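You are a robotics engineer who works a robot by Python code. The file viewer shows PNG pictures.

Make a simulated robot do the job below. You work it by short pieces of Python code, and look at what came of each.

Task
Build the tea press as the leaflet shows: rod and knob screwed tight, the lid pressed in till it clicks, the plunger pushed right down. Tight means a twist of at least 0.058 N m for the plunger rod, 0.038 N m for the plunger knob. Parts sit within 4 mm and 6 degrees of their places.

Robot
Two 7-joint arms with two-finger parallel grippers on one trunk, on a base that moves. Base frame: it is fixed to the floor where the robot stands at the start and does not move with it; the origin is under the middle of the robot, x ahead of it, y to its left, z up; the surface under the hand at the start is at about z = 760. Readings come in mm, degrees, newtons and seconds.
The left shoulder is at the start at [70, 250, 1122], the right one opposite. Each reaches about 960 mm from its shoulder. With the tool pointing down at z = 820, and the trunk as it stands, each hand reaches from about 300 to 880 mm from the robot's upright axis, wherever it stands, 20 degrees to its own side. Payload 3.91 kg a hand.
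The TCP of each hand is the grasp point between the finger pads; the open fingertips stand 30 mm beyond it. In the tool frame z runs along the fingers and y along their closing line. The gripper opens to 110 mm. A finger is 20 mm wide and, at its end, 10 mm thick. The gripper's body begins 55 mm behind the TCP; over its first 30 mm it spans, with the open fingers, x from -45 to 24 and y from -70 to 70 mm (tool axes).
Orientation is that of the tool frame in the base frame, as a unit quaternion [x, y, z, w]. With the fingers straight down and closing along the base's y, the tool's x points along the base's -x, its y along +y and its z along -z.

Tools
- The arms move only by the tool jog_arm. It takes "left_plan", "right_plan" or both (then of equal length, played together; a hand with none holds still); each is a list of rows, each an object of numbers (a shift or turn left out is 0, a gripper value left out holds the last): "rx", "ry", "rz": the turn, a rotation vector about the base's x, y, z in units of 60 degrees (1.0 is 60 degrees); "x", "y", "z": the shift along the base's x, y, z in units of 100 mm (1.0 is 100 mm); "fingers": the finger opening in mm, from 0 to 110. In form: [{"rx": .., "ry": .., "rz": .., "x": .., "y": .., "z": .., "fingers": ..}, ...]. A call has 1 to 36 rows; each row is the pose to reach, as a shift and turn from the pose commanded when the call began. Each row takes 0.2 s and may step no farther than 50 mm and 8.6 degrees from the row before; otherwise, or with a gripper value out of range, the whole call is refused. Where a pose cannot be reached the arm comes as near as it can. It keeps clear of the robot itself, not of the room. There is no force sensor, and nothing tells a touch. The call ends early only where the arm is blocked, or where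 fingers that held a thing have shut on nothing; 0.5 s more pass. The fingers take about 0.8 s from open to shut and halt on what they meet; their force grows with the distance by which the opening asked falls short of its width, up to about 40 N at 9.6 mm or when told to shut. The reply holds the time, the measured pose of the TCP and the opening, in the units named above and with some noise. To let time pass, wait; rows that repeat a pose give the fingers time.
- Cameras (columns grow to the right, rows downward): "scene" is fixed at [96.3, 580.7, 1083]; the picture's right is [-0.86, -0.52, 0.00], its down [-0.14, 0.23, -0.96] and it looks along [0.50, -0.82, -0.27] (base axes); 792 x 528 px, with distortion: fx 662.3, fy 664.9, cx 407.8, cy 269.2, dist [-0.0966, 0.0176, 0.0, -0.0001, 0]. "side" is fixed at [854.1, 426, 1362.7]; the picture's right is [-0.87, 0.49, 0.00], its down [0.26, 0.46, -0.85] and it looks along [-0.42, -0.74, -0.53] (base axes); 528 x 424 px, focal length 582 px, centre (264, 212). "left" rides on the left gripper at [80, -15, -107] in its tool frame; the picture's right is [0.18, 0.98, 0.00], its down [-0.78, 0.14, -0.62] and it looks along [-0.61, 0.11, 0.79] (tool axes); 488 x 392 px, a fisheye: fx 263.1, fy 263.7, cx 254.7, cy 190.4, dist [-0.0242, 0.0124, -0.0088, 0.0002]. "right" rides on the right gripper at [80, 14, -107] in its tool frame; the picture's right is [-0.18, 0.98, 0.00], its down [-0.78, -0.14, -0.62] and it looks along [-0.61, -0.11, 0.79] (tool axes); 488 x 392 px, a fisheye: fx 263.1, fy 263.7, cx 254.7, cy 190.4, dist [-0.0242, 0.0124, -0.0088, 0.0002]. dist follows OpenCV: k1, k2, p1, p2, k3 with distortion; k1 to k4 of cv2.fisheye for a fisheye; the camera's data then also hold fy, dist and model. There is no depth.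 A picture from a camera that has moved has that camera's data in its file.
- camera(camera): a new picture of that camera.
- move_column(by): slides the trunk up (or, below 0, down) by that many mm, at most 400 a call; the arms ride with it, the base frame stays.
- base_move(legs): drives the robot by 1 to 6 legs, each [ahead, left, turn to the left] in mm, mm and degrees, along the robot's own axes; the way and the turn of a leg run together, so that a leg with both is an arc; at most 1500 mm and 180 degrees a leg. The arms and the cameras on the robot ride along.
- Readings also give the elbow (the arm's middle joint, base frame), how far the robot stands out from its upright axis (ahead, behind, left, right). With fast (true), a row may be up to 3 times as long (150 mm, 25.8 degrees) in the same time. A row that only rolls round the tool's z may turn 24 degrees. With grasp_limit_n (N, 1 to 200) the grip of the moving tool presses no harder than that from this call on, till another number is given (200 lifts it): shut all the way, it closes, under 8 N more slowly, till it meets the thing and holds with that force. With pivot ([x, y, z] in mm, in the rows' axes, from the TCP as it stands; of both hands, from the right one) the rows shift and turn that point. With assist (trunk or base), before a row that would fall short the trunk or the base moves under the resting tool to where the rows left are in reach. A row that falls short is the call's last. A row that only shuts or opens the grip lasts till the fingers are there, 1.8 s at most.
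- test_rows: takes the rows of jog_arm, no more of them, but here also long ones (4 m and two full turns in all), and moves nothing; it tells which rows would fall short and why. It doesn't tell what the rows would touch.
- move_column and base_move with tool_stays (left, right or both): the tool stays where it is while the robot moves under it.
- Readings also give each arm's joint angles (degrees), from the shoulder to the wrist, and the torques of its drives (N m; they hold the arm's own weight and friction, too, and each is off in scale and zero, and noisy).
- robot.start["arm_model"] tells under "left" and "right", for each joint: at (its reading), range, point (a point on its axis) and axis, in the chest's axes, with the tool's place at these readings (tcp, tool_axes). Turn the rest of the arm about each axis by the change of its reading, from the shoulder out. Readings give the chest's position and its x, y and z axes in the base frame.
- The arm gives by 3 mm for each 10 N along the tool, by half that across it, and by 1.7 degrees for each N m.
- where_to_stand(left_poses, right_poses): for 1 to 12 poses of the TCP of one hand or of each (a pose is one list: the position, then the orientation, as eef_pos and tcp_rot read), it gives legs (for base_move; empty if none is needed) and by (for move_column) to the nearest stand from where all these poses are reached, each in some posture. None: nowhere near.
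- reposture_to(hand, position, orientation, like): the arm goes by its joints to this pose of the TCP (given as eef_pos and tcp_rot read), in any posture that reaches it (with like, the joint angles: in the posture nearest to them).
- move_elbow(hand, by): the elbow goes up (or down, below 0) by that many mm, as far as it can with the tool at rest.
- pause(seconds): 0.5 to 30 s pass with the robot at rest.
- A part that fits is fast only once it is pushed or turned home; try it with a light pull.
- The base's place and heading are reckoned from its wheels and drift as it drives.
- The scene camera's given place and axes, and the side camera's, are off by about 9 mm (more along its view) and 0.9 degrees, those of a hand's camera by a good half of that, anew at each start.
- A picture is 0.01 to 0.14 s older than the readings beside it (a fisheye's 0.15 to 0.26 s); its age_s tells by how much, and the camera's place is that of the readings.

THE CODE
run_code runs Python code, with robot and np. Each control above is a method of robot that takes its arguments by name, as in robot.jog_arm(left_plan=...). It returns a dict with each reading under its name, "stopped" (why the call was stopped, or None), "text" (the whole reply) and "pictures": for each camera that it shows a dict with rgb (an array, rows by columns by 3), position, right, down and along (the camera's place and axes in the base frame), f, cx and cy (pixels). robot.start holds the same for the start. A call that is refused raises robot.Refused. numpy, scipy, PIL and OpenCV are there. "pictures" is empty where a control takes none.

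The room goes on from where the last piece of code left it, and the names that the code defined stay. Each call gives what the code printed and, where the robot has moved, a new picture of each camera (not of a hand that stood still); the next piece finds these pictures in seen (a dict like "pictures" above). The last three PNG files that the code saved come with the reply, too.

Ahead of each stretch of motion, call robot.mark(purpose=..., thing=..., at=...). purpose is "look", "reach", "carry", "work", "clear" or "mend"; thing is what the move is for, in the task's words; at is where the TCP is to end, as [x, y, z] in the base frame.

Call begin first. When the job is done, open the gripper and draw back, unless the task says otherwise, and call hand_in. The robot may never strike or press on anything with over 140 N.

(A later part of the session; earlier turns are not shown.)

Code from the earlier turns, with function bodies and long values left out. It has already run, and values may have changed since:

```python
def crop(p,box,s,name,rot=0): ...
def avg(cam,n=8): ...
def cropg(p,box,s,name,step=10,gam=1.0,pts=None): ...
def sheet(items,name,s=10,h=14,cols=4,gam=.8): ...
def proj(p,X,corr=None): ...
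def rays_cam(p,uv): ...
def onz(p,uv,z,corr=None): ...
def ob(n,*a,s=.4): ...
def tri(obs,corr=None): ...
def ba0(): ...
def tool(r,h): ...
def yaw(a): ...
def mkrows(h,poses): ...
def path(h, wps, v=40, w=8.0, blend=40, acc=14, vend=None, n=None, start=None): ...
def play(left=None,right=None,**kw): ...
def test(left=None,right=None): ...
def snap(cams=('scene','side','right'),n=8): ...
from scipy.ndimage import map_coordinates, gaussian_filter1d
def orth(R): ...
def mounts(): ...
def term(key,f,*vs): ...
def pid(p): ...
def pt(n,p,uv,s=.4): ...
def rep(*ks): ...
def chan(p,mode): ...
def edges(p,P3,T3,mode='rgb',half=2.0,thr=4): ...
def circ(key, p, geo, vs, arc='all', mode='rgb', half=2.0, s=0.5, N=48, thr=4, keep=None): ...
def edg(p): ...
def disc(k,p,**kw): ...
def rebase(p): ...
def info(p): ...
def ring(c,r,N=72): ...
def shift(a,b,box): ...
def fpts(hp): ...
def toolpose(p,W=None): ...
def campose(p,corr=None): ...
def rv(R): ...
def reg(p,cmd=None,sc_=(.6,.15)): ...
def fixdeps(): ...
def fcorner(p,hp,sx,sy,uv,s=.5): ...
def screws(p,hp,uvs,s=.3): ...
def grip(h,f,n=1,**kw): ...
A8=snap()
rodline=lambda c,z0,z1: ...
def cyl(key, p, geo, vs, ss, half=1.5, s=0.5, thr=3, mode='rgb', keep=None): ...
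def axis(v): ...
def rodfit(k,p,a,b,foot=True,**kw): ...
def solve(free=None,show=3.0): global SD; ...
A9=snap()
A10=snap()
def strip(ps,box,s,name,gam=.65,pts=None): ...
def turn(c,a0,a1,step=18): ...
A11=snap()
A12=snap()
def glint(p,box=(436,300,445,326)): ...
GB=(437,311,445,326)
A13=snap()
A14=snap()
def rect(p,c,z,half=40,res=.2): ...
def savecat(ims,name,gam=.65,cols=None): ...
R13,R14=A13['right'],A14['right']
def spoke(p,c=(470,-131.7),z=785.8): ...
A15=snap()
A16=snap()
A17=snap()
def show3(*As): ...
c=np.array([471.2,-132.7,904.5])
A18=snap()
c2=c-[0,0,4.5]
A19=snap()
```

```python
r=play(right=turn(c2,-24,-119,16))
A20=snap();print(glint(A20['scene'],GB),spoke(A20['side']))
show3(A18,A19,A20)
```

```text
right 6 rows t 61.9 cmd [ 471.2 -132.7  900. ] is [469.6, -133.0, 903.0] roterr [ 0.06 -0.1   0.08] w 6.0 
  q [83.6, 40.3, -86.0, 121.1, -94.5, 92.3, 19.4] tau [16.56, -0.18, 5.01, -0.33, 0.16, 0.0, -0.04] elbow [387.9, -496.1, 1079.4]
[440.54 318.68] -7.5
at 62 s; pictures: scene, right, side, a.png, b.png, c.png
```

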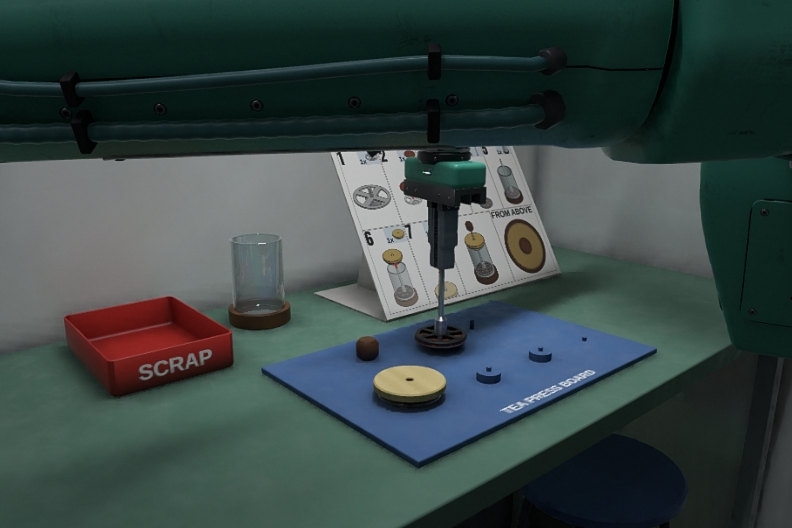

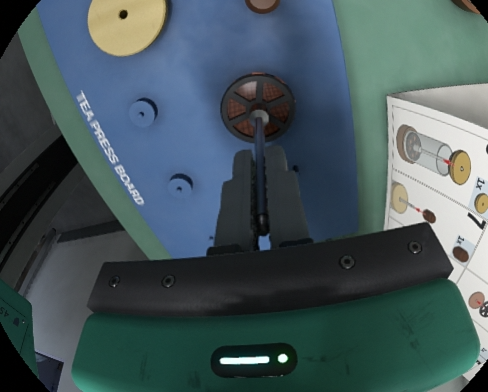

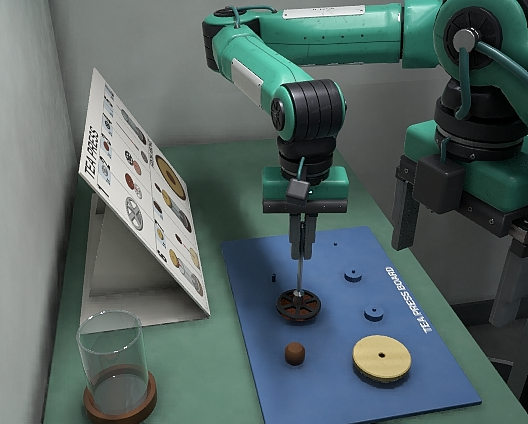

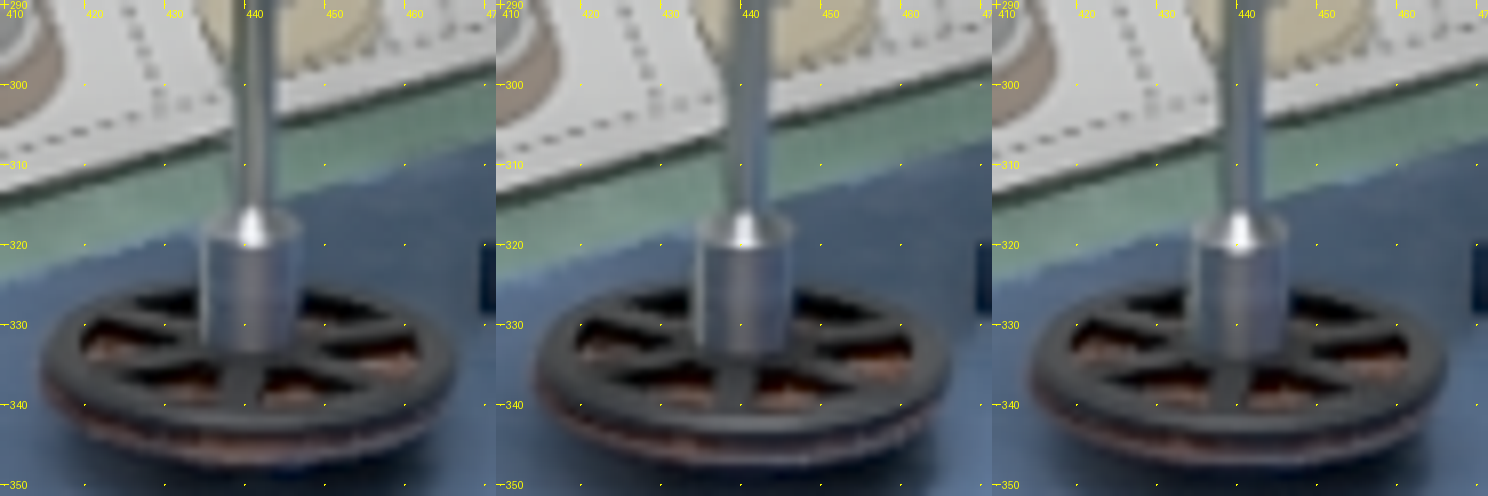

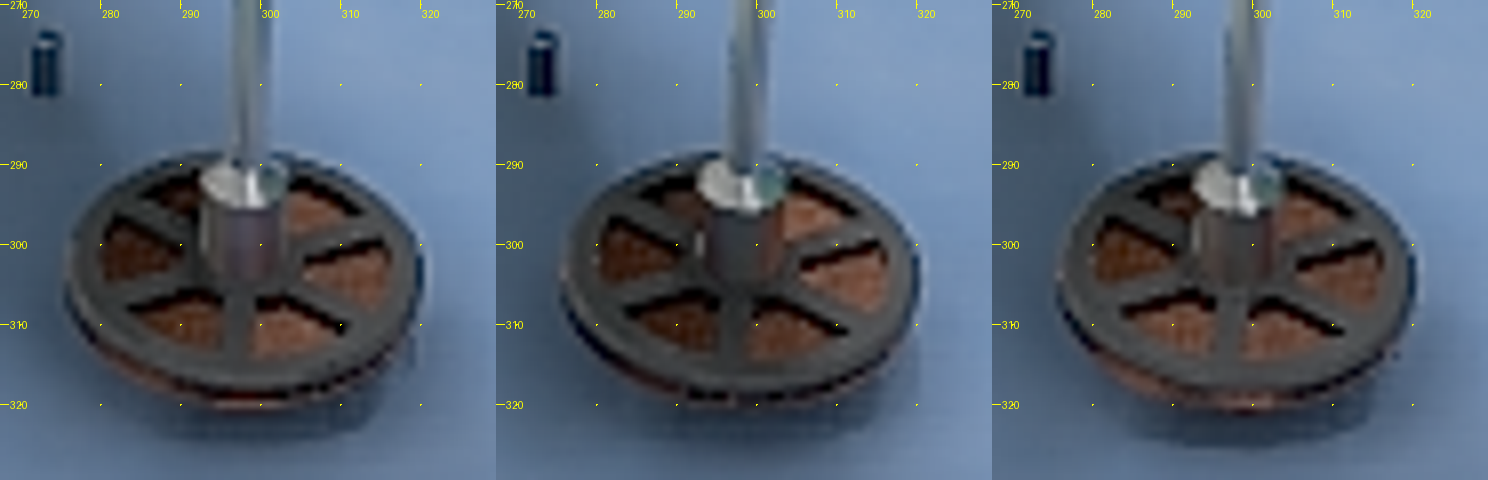

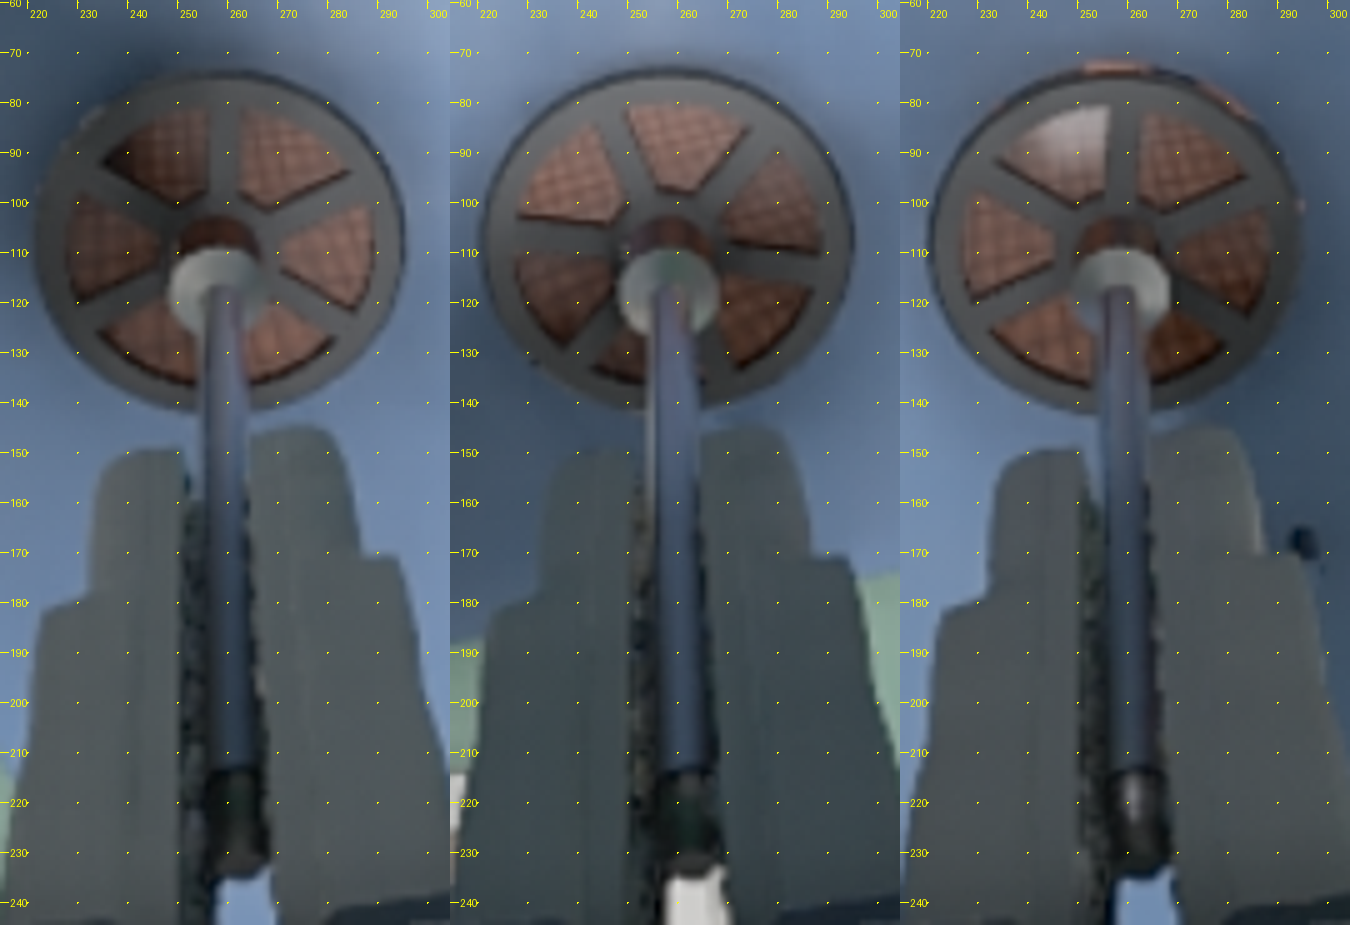

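```python
r=play(right=turn(c2,-119,-268,17))
A21=snap();print(glint(A21['scene'],GB),spoke(A21['side']))
show3(A19,A20,A21)
```

```text
right 9 rows t 64.2 cmd [ 471.2 -132.7  900. ] is [470.6, -131.8, 902.7] roterr [ 0.   -0.16 -0.06] w 6.0 
  q [80.4, 40.0, -82.2, 121.2, -95.9, 95.1, 168.4] tau [16.25, -0.5, 5.15, -0.31, 0.49, -0.44, -0.09] elbow [386.3, -492.3, 1062.3]
[440.58 319.11] -7.4
at 64 s; pictures: scene, right, side, a.png, b.png, c.png
```

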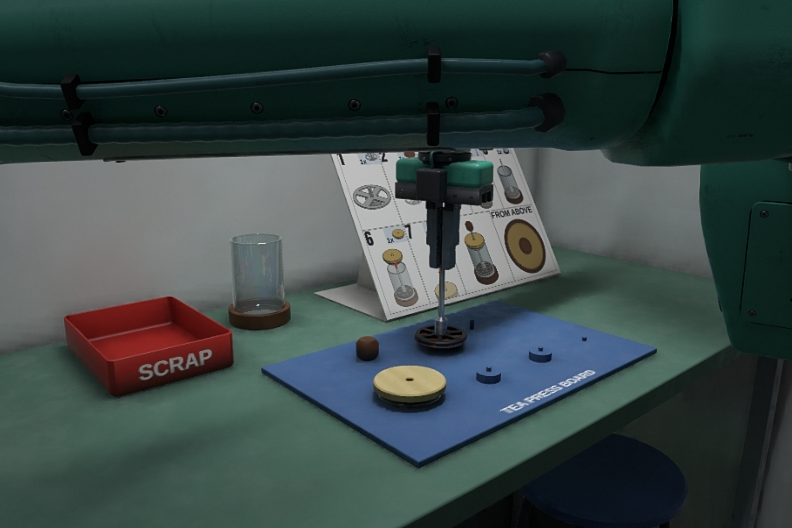

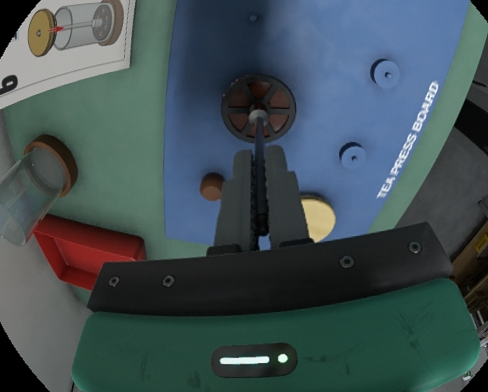

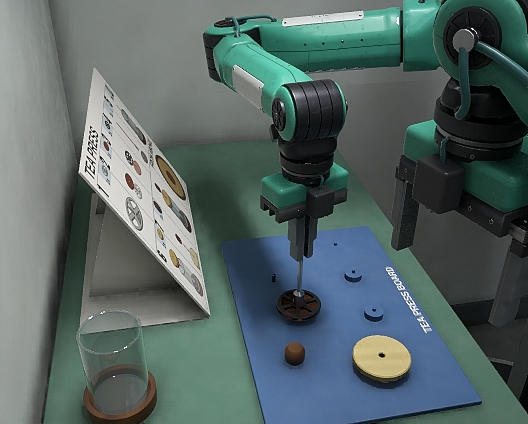

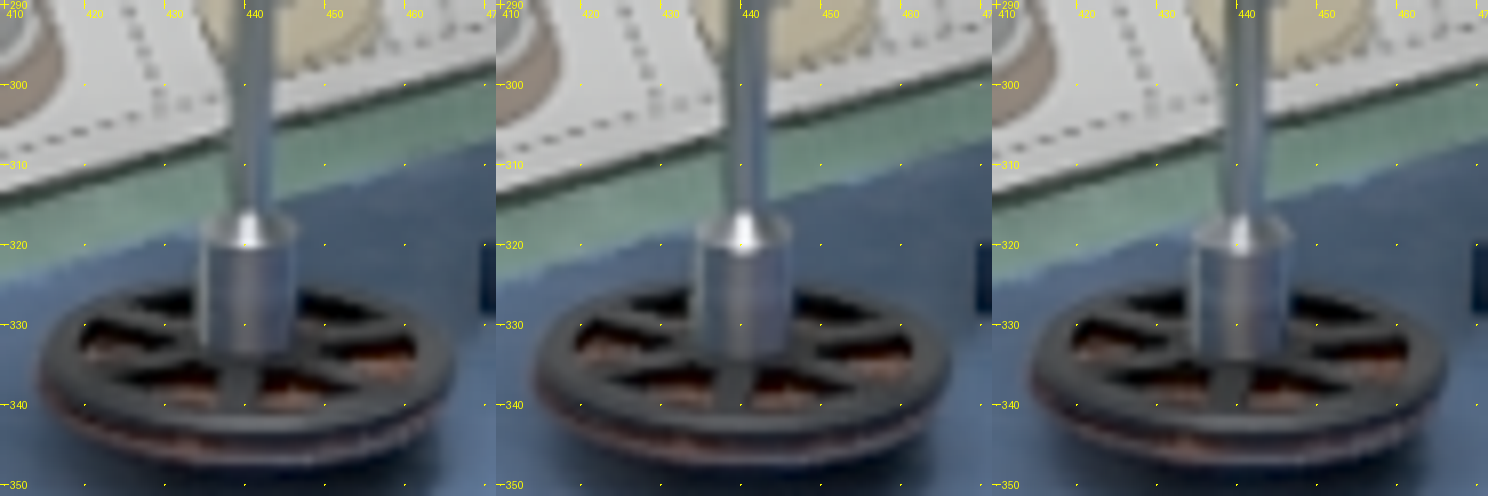

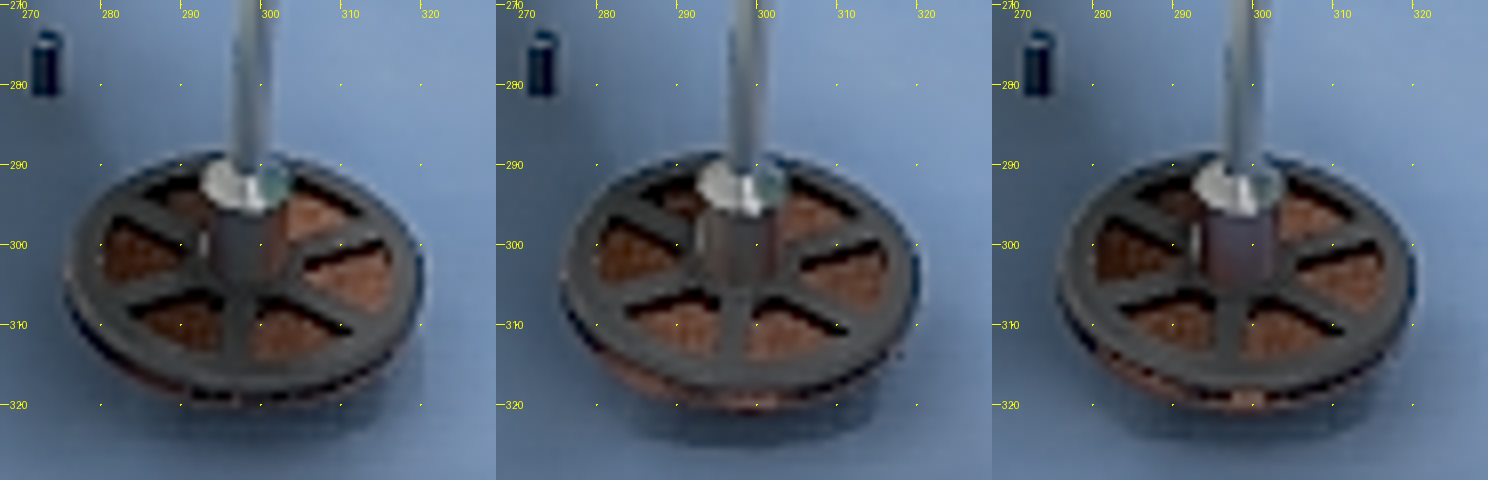

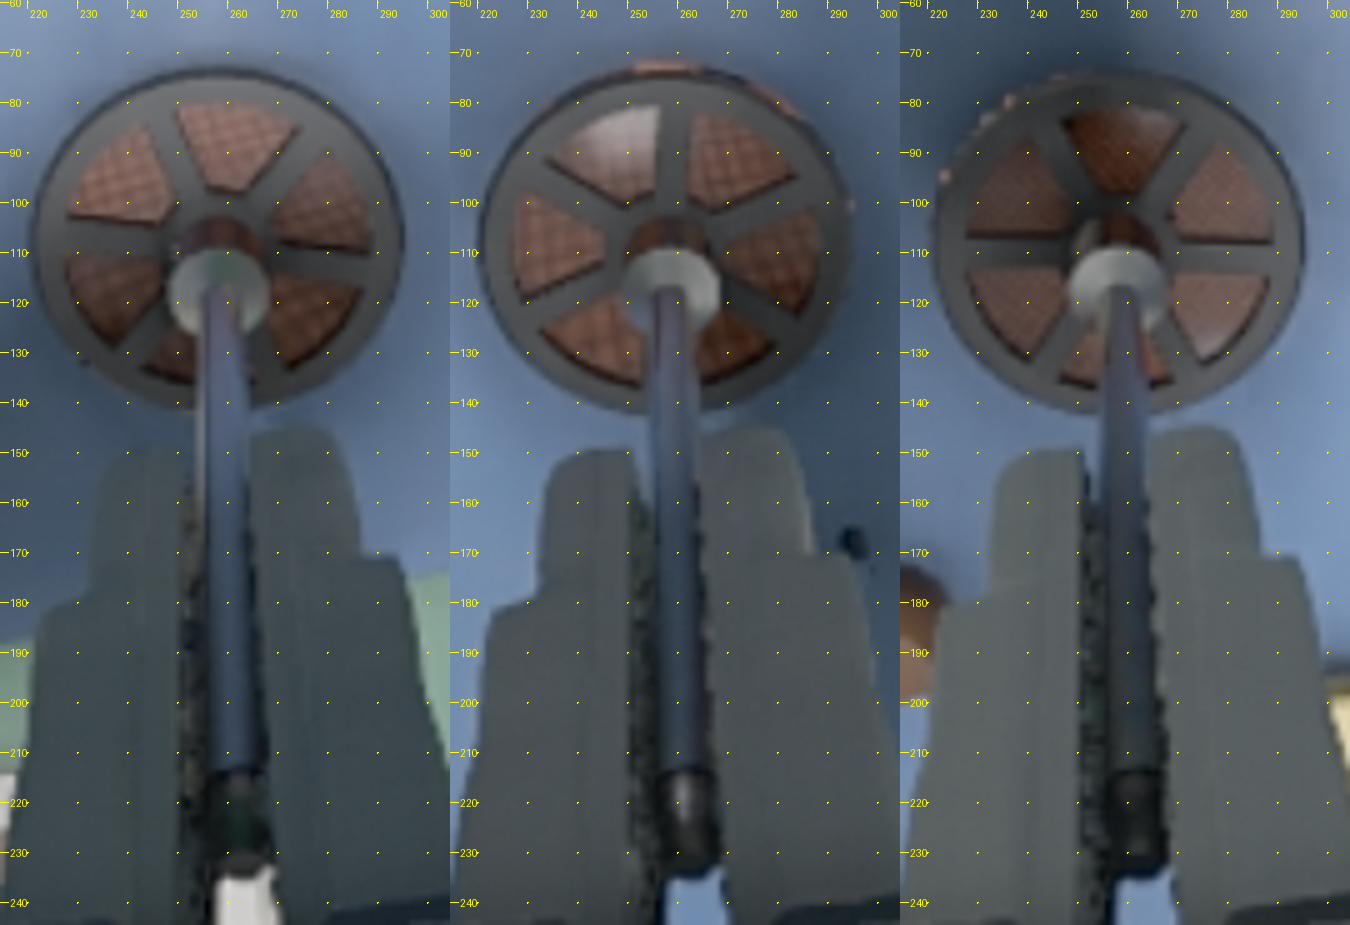

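```python
c=np.array([471.2,-132.7,904.0])
r=play(right=[(c,yaw(-268),18)]+turn(c,-268,66,23.9)+[(c,yaw(66),0)])
A22=snap();print(glint(A22['scene'],GB),spoke(A22['side']))
c2=c-[0,0,4.5]
r=play(right=[(c2,yaw(64),None)]+turn(c2,64,-84,17))
A23=snap();print(glint(A23['scene'],GB),spoke(A23['side']))
show3(A21,A22,A23)
```

```text
right 16 rows t 68.8 cmd [ 471.2 -132.7  904. ] is [470.6, -132.1, 902.8] roterr [0.1  0.06 0.17] w 6.0 
  q [86.6, 40.5, -89.1, 121.2, -93.0, 90.1, -165.5] tau [20.47, -1.39, 7.82, -0.67, -0.25, -0.04, -0.08] elbow [388.7, -491.5, 1095.7]
[440.63 319.05] -6.9
right 10 rows t 71.2 cmd [ 471.2 -132.7  899.5] is [471.1, -131.0, 902.3] roterr [-0.09  0.24  0.16] w 6.1 
  q [83.6, 40.2, -86.0, 120.9, -94.3, 92.4, -15.7] tau [16.75, -1.03, 5.04, -0.64, -0.03, 0.15, 0.05] elbow [386.3, -493.9, 1078.7]
[440.56 319.5 ] -9.8
at 71 s; pictures: scene, right, side, a.png, b.png, c.png
```

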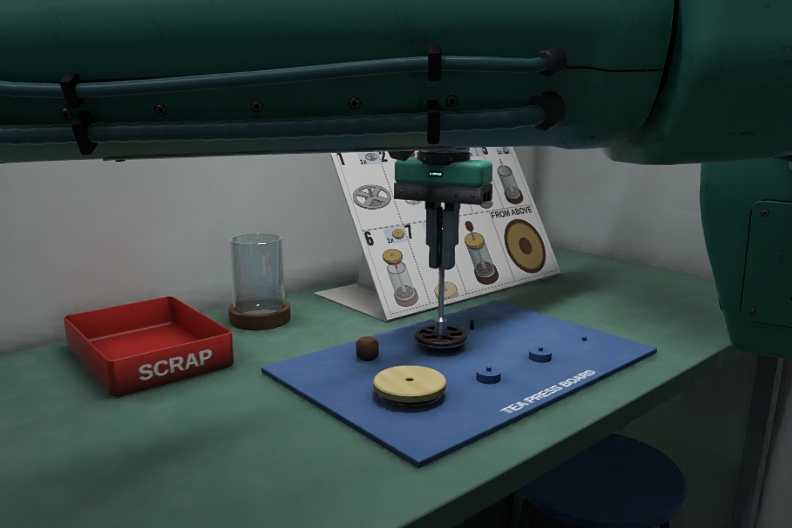

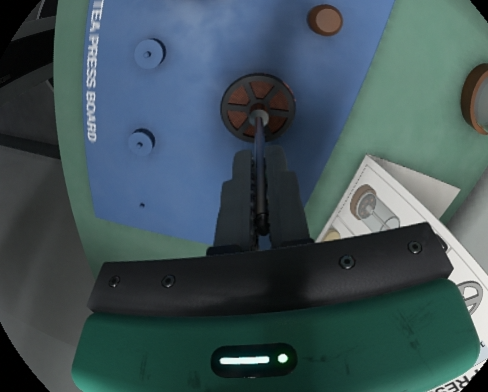

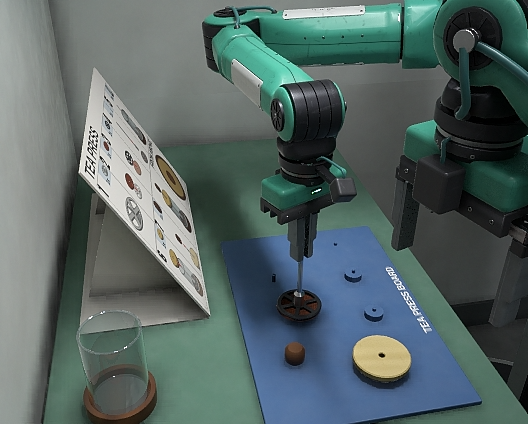

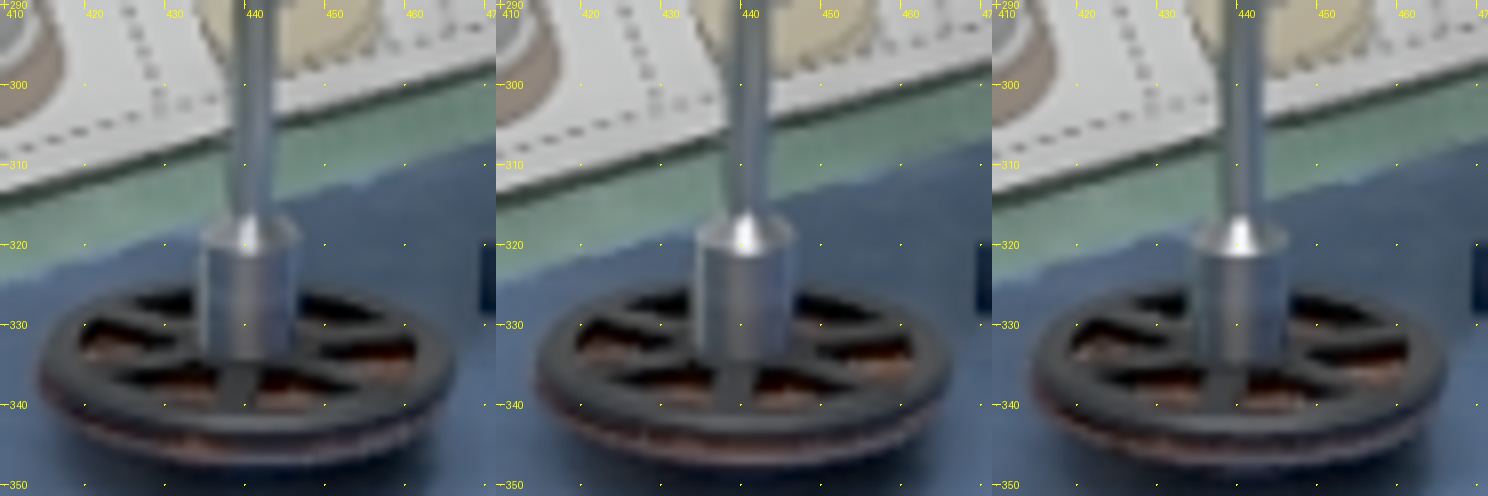

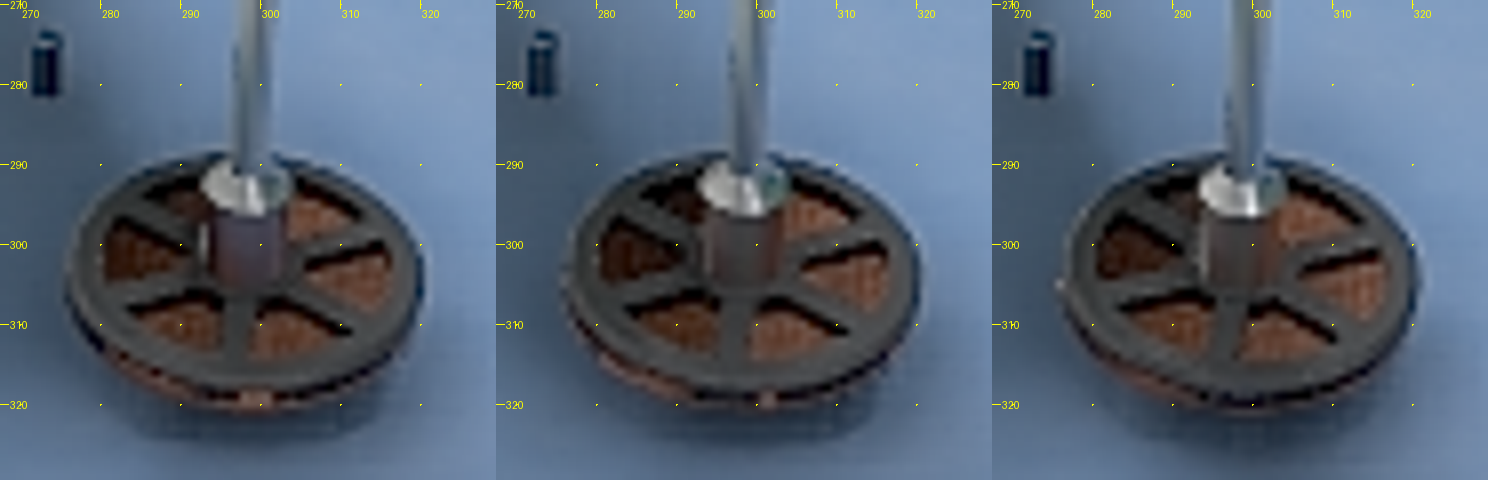

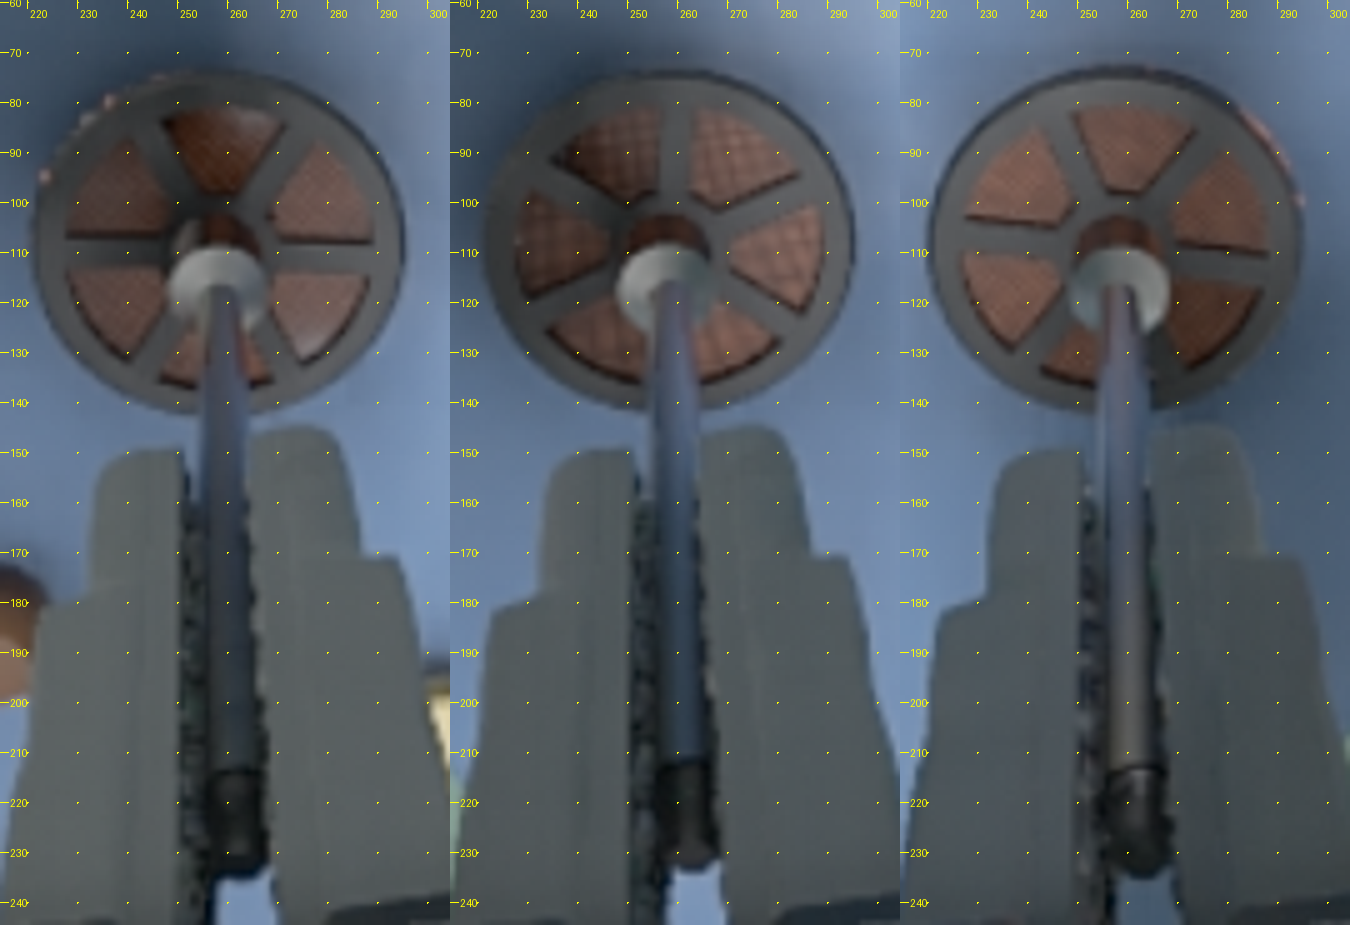

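```python
r=play(right=turn(c2,-84,-96,6))
r=play(right=turn(c2,-96,-109,6.5))
A24=snap();print(glint(A24['scene'],GB),spoke(A24['side']))
show3(A22,A23,A24)
```

```text
right 2 rows t 71.9 cmd [ 471.2 -132.7  899.5] is [471.3, -131.1, 902.2] roterr [0.25 0.07 0.25] w 6.1 
  q [84.0, 40.4, -86.4, 120.9, -94.1, 91.8, -3.8] tau [17.69, -1.08, 5.02, -0.63, -0.04, 0.08, -0.05] elbow [386.9, -494.2, 1083.6]
right 2 rows t 72.6 cmd [ 471.2 -132.7  899.5] is [470.6, -133.0, 902.9] roterr [ 0.13 -0.19  0.29] w 6.1 
  q [83.6, 40.4, -86.0, 121.2, -94.6, 92.2, 9.3] tau [16.97, -0.62, 5.32, -0.63, 0.06, 0.21, -0.08] elbow [386.3, -496.1, 1081.3]
[440.42 319.63] 28.1
at 73 s; pictures: scene, right, side, a.png, b.png, c.png
```

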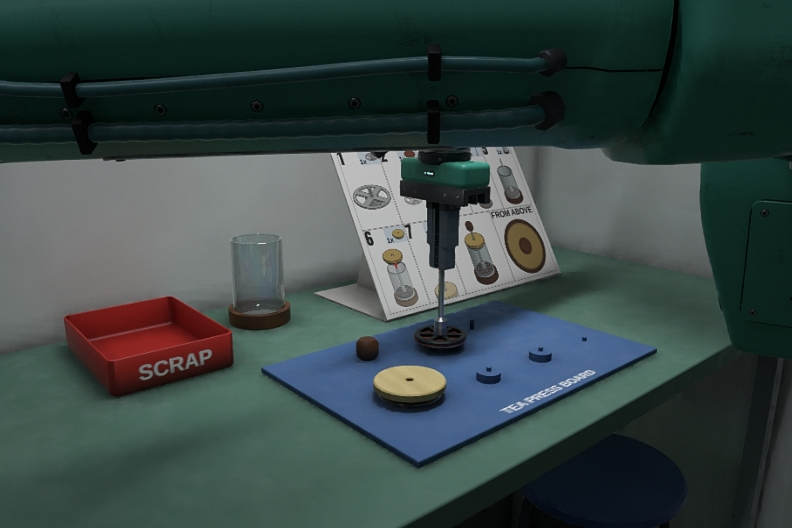

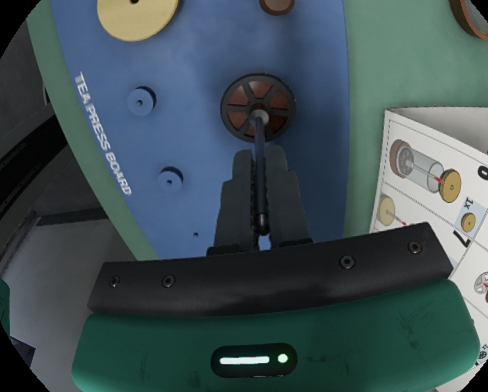

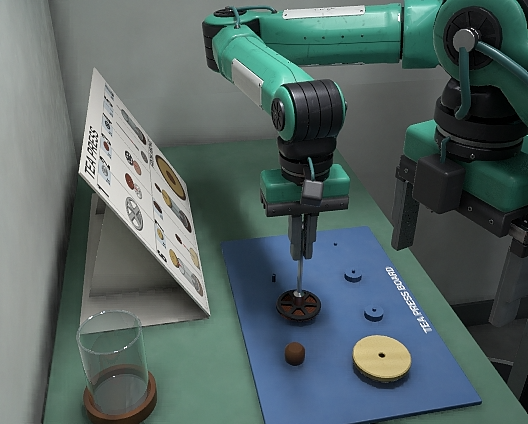

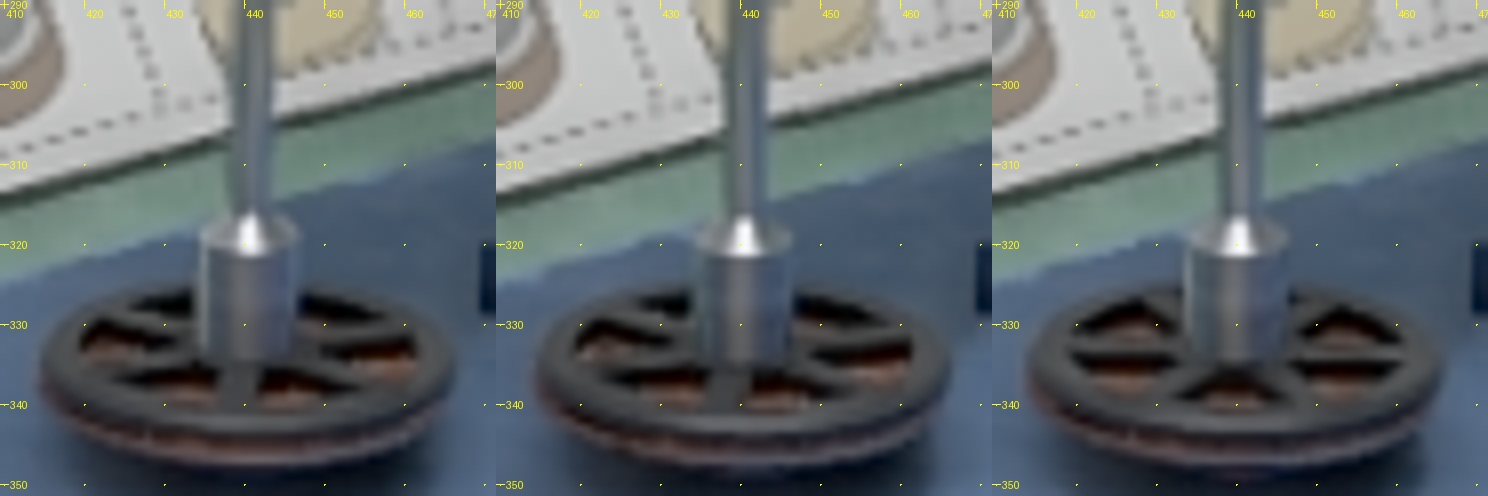

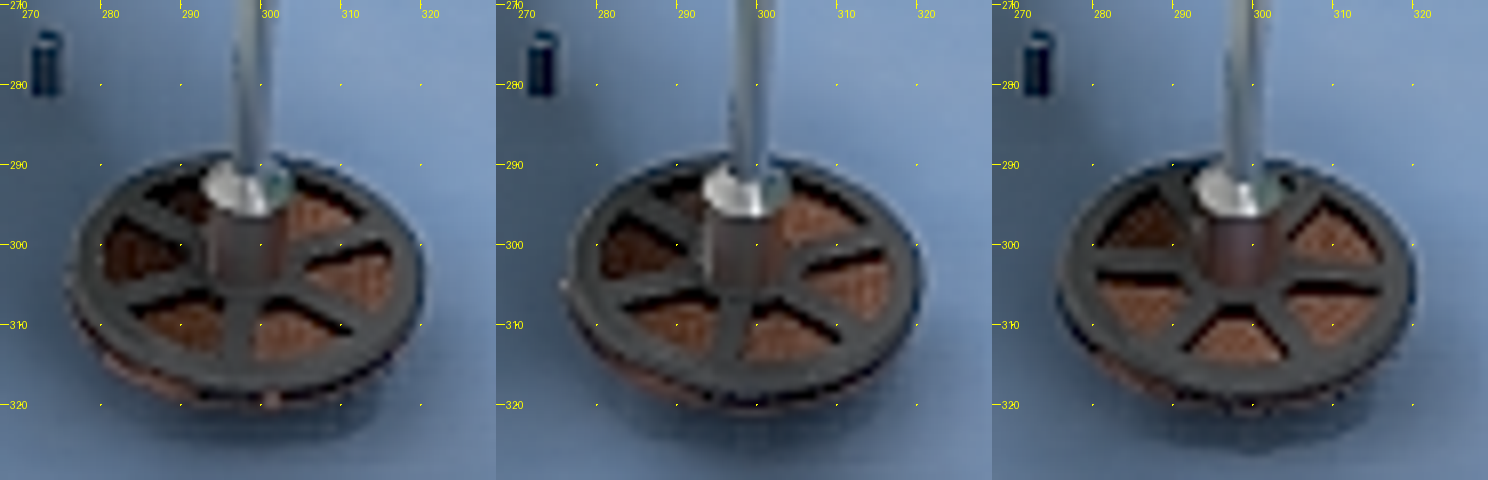

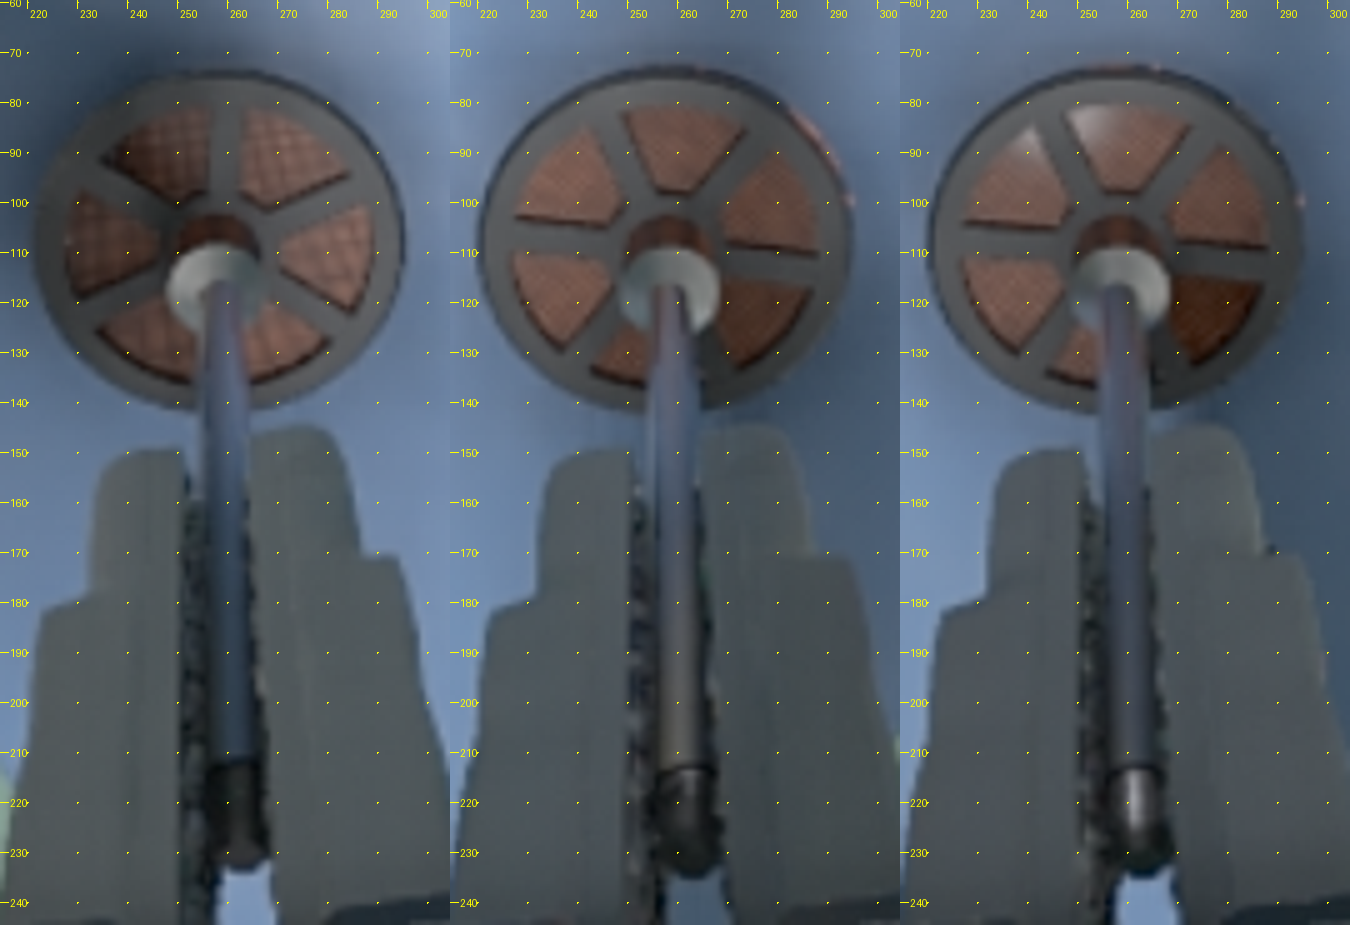

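```python
c3=c2-[0,0,10]
Y=yaw(-109)
r=play(right=[(c2-[0,0,d],Y,0) for d in (1,4,7.5,10)],grasp_limit_n=200)
A25=snap();print(glint(A25['scene'],GB),spoke(A25['side']))
show3(A23,A24,A25)
```

```text
right 4 rows t 73.8 cmd [ 471.2 -132.7  889.5] is [470.1, -131.5, 901.6] roterr [ 0.27 -0.37  0.04] w 6.0 
  q [83.3, 40.3, -86.0, 120.9, -94.9, 92.0, 9.3] tau [8.83, -0.53, -1.77, -1.61, 0.26, 0.11, -0.16] elbow [385.0, -493.3, 1075.3]
[440.28 319.79] 27.2
at 74 s; pictures: scene, side, a.png, b.png, c.png
```

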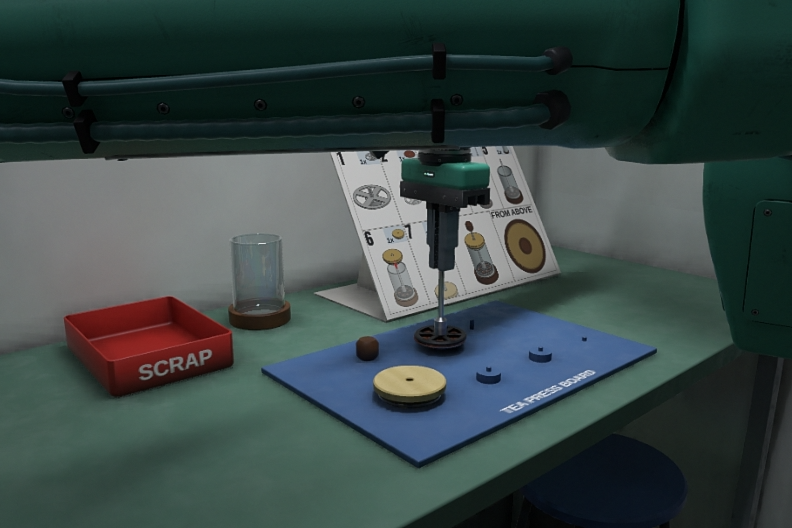

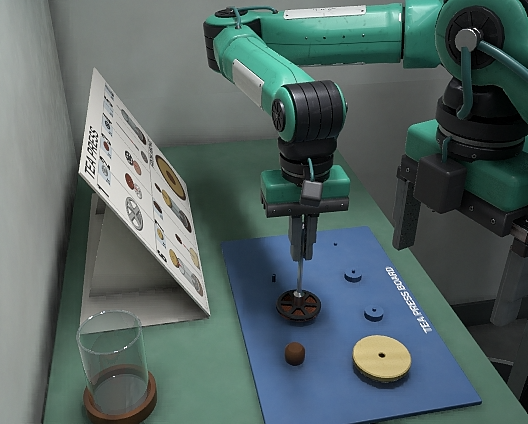

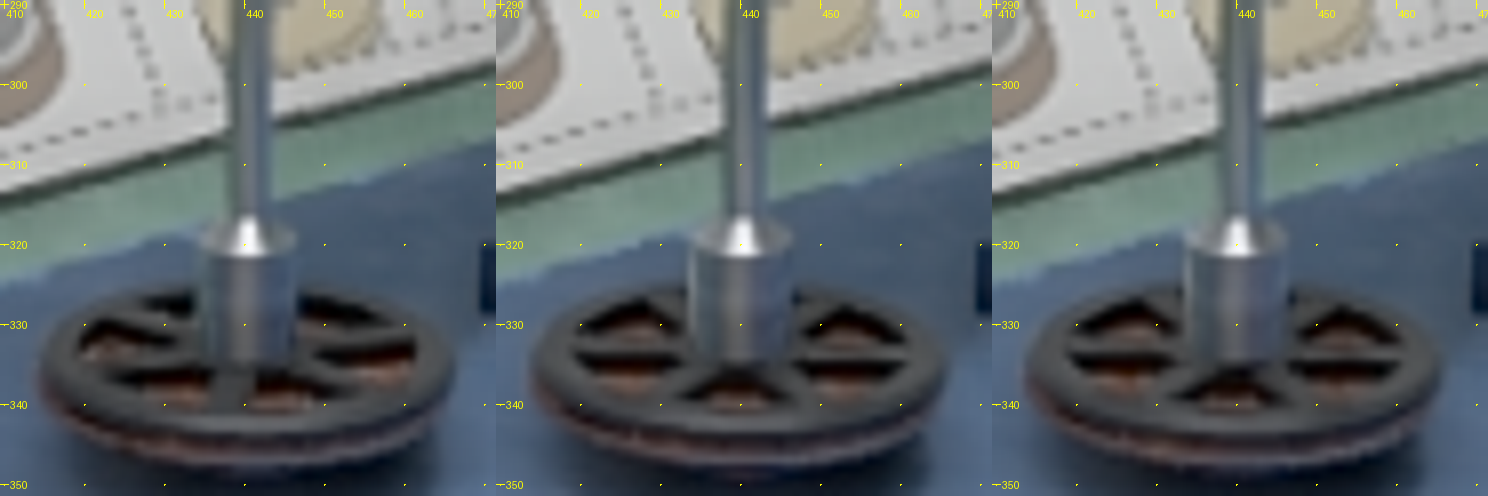

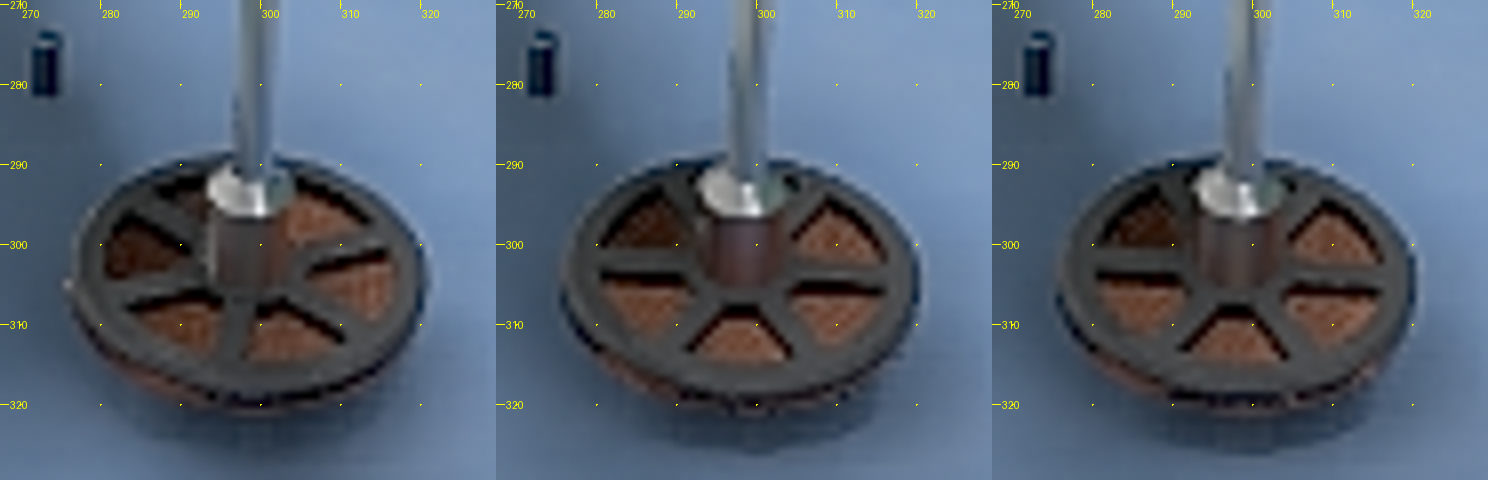

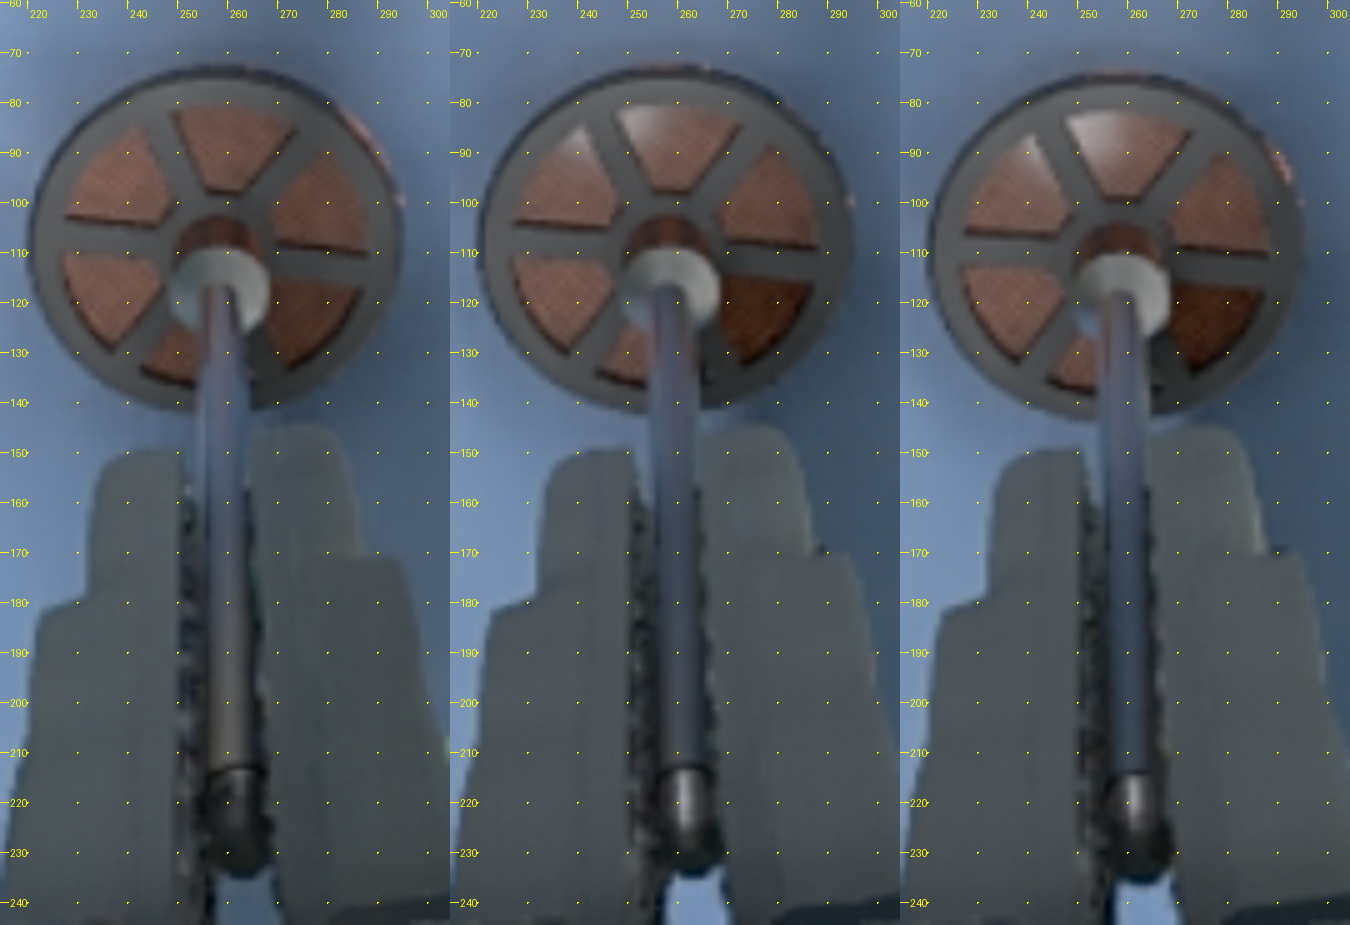

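```python
r=play(right=turn(c3,-109,-149,8))
A26=snap();print(glint(A26['scene'],GB),spoke(A26['side']))
show3(A24,A25,A26)
```

```text
right 5 rows t 75.2 cmd [ 471.2 -132.7  889.5] is [470.5, -131.5, 901.4] roterr [ 0.31 -0.27  0.32] w 5.9 
  q [81.6, 40.2, -84.0, 120.8, -95.5, 93.3, 48.8] tau [8.4, -0.6, -1.6, -2.15, -0.27, 0.25, -0.07] elbow [384.5, -492.7, 1068.8]
[439.99 319.69] 16.9
at 75 s; pictures: scene, right, side, a.png, b.png, c.png
```

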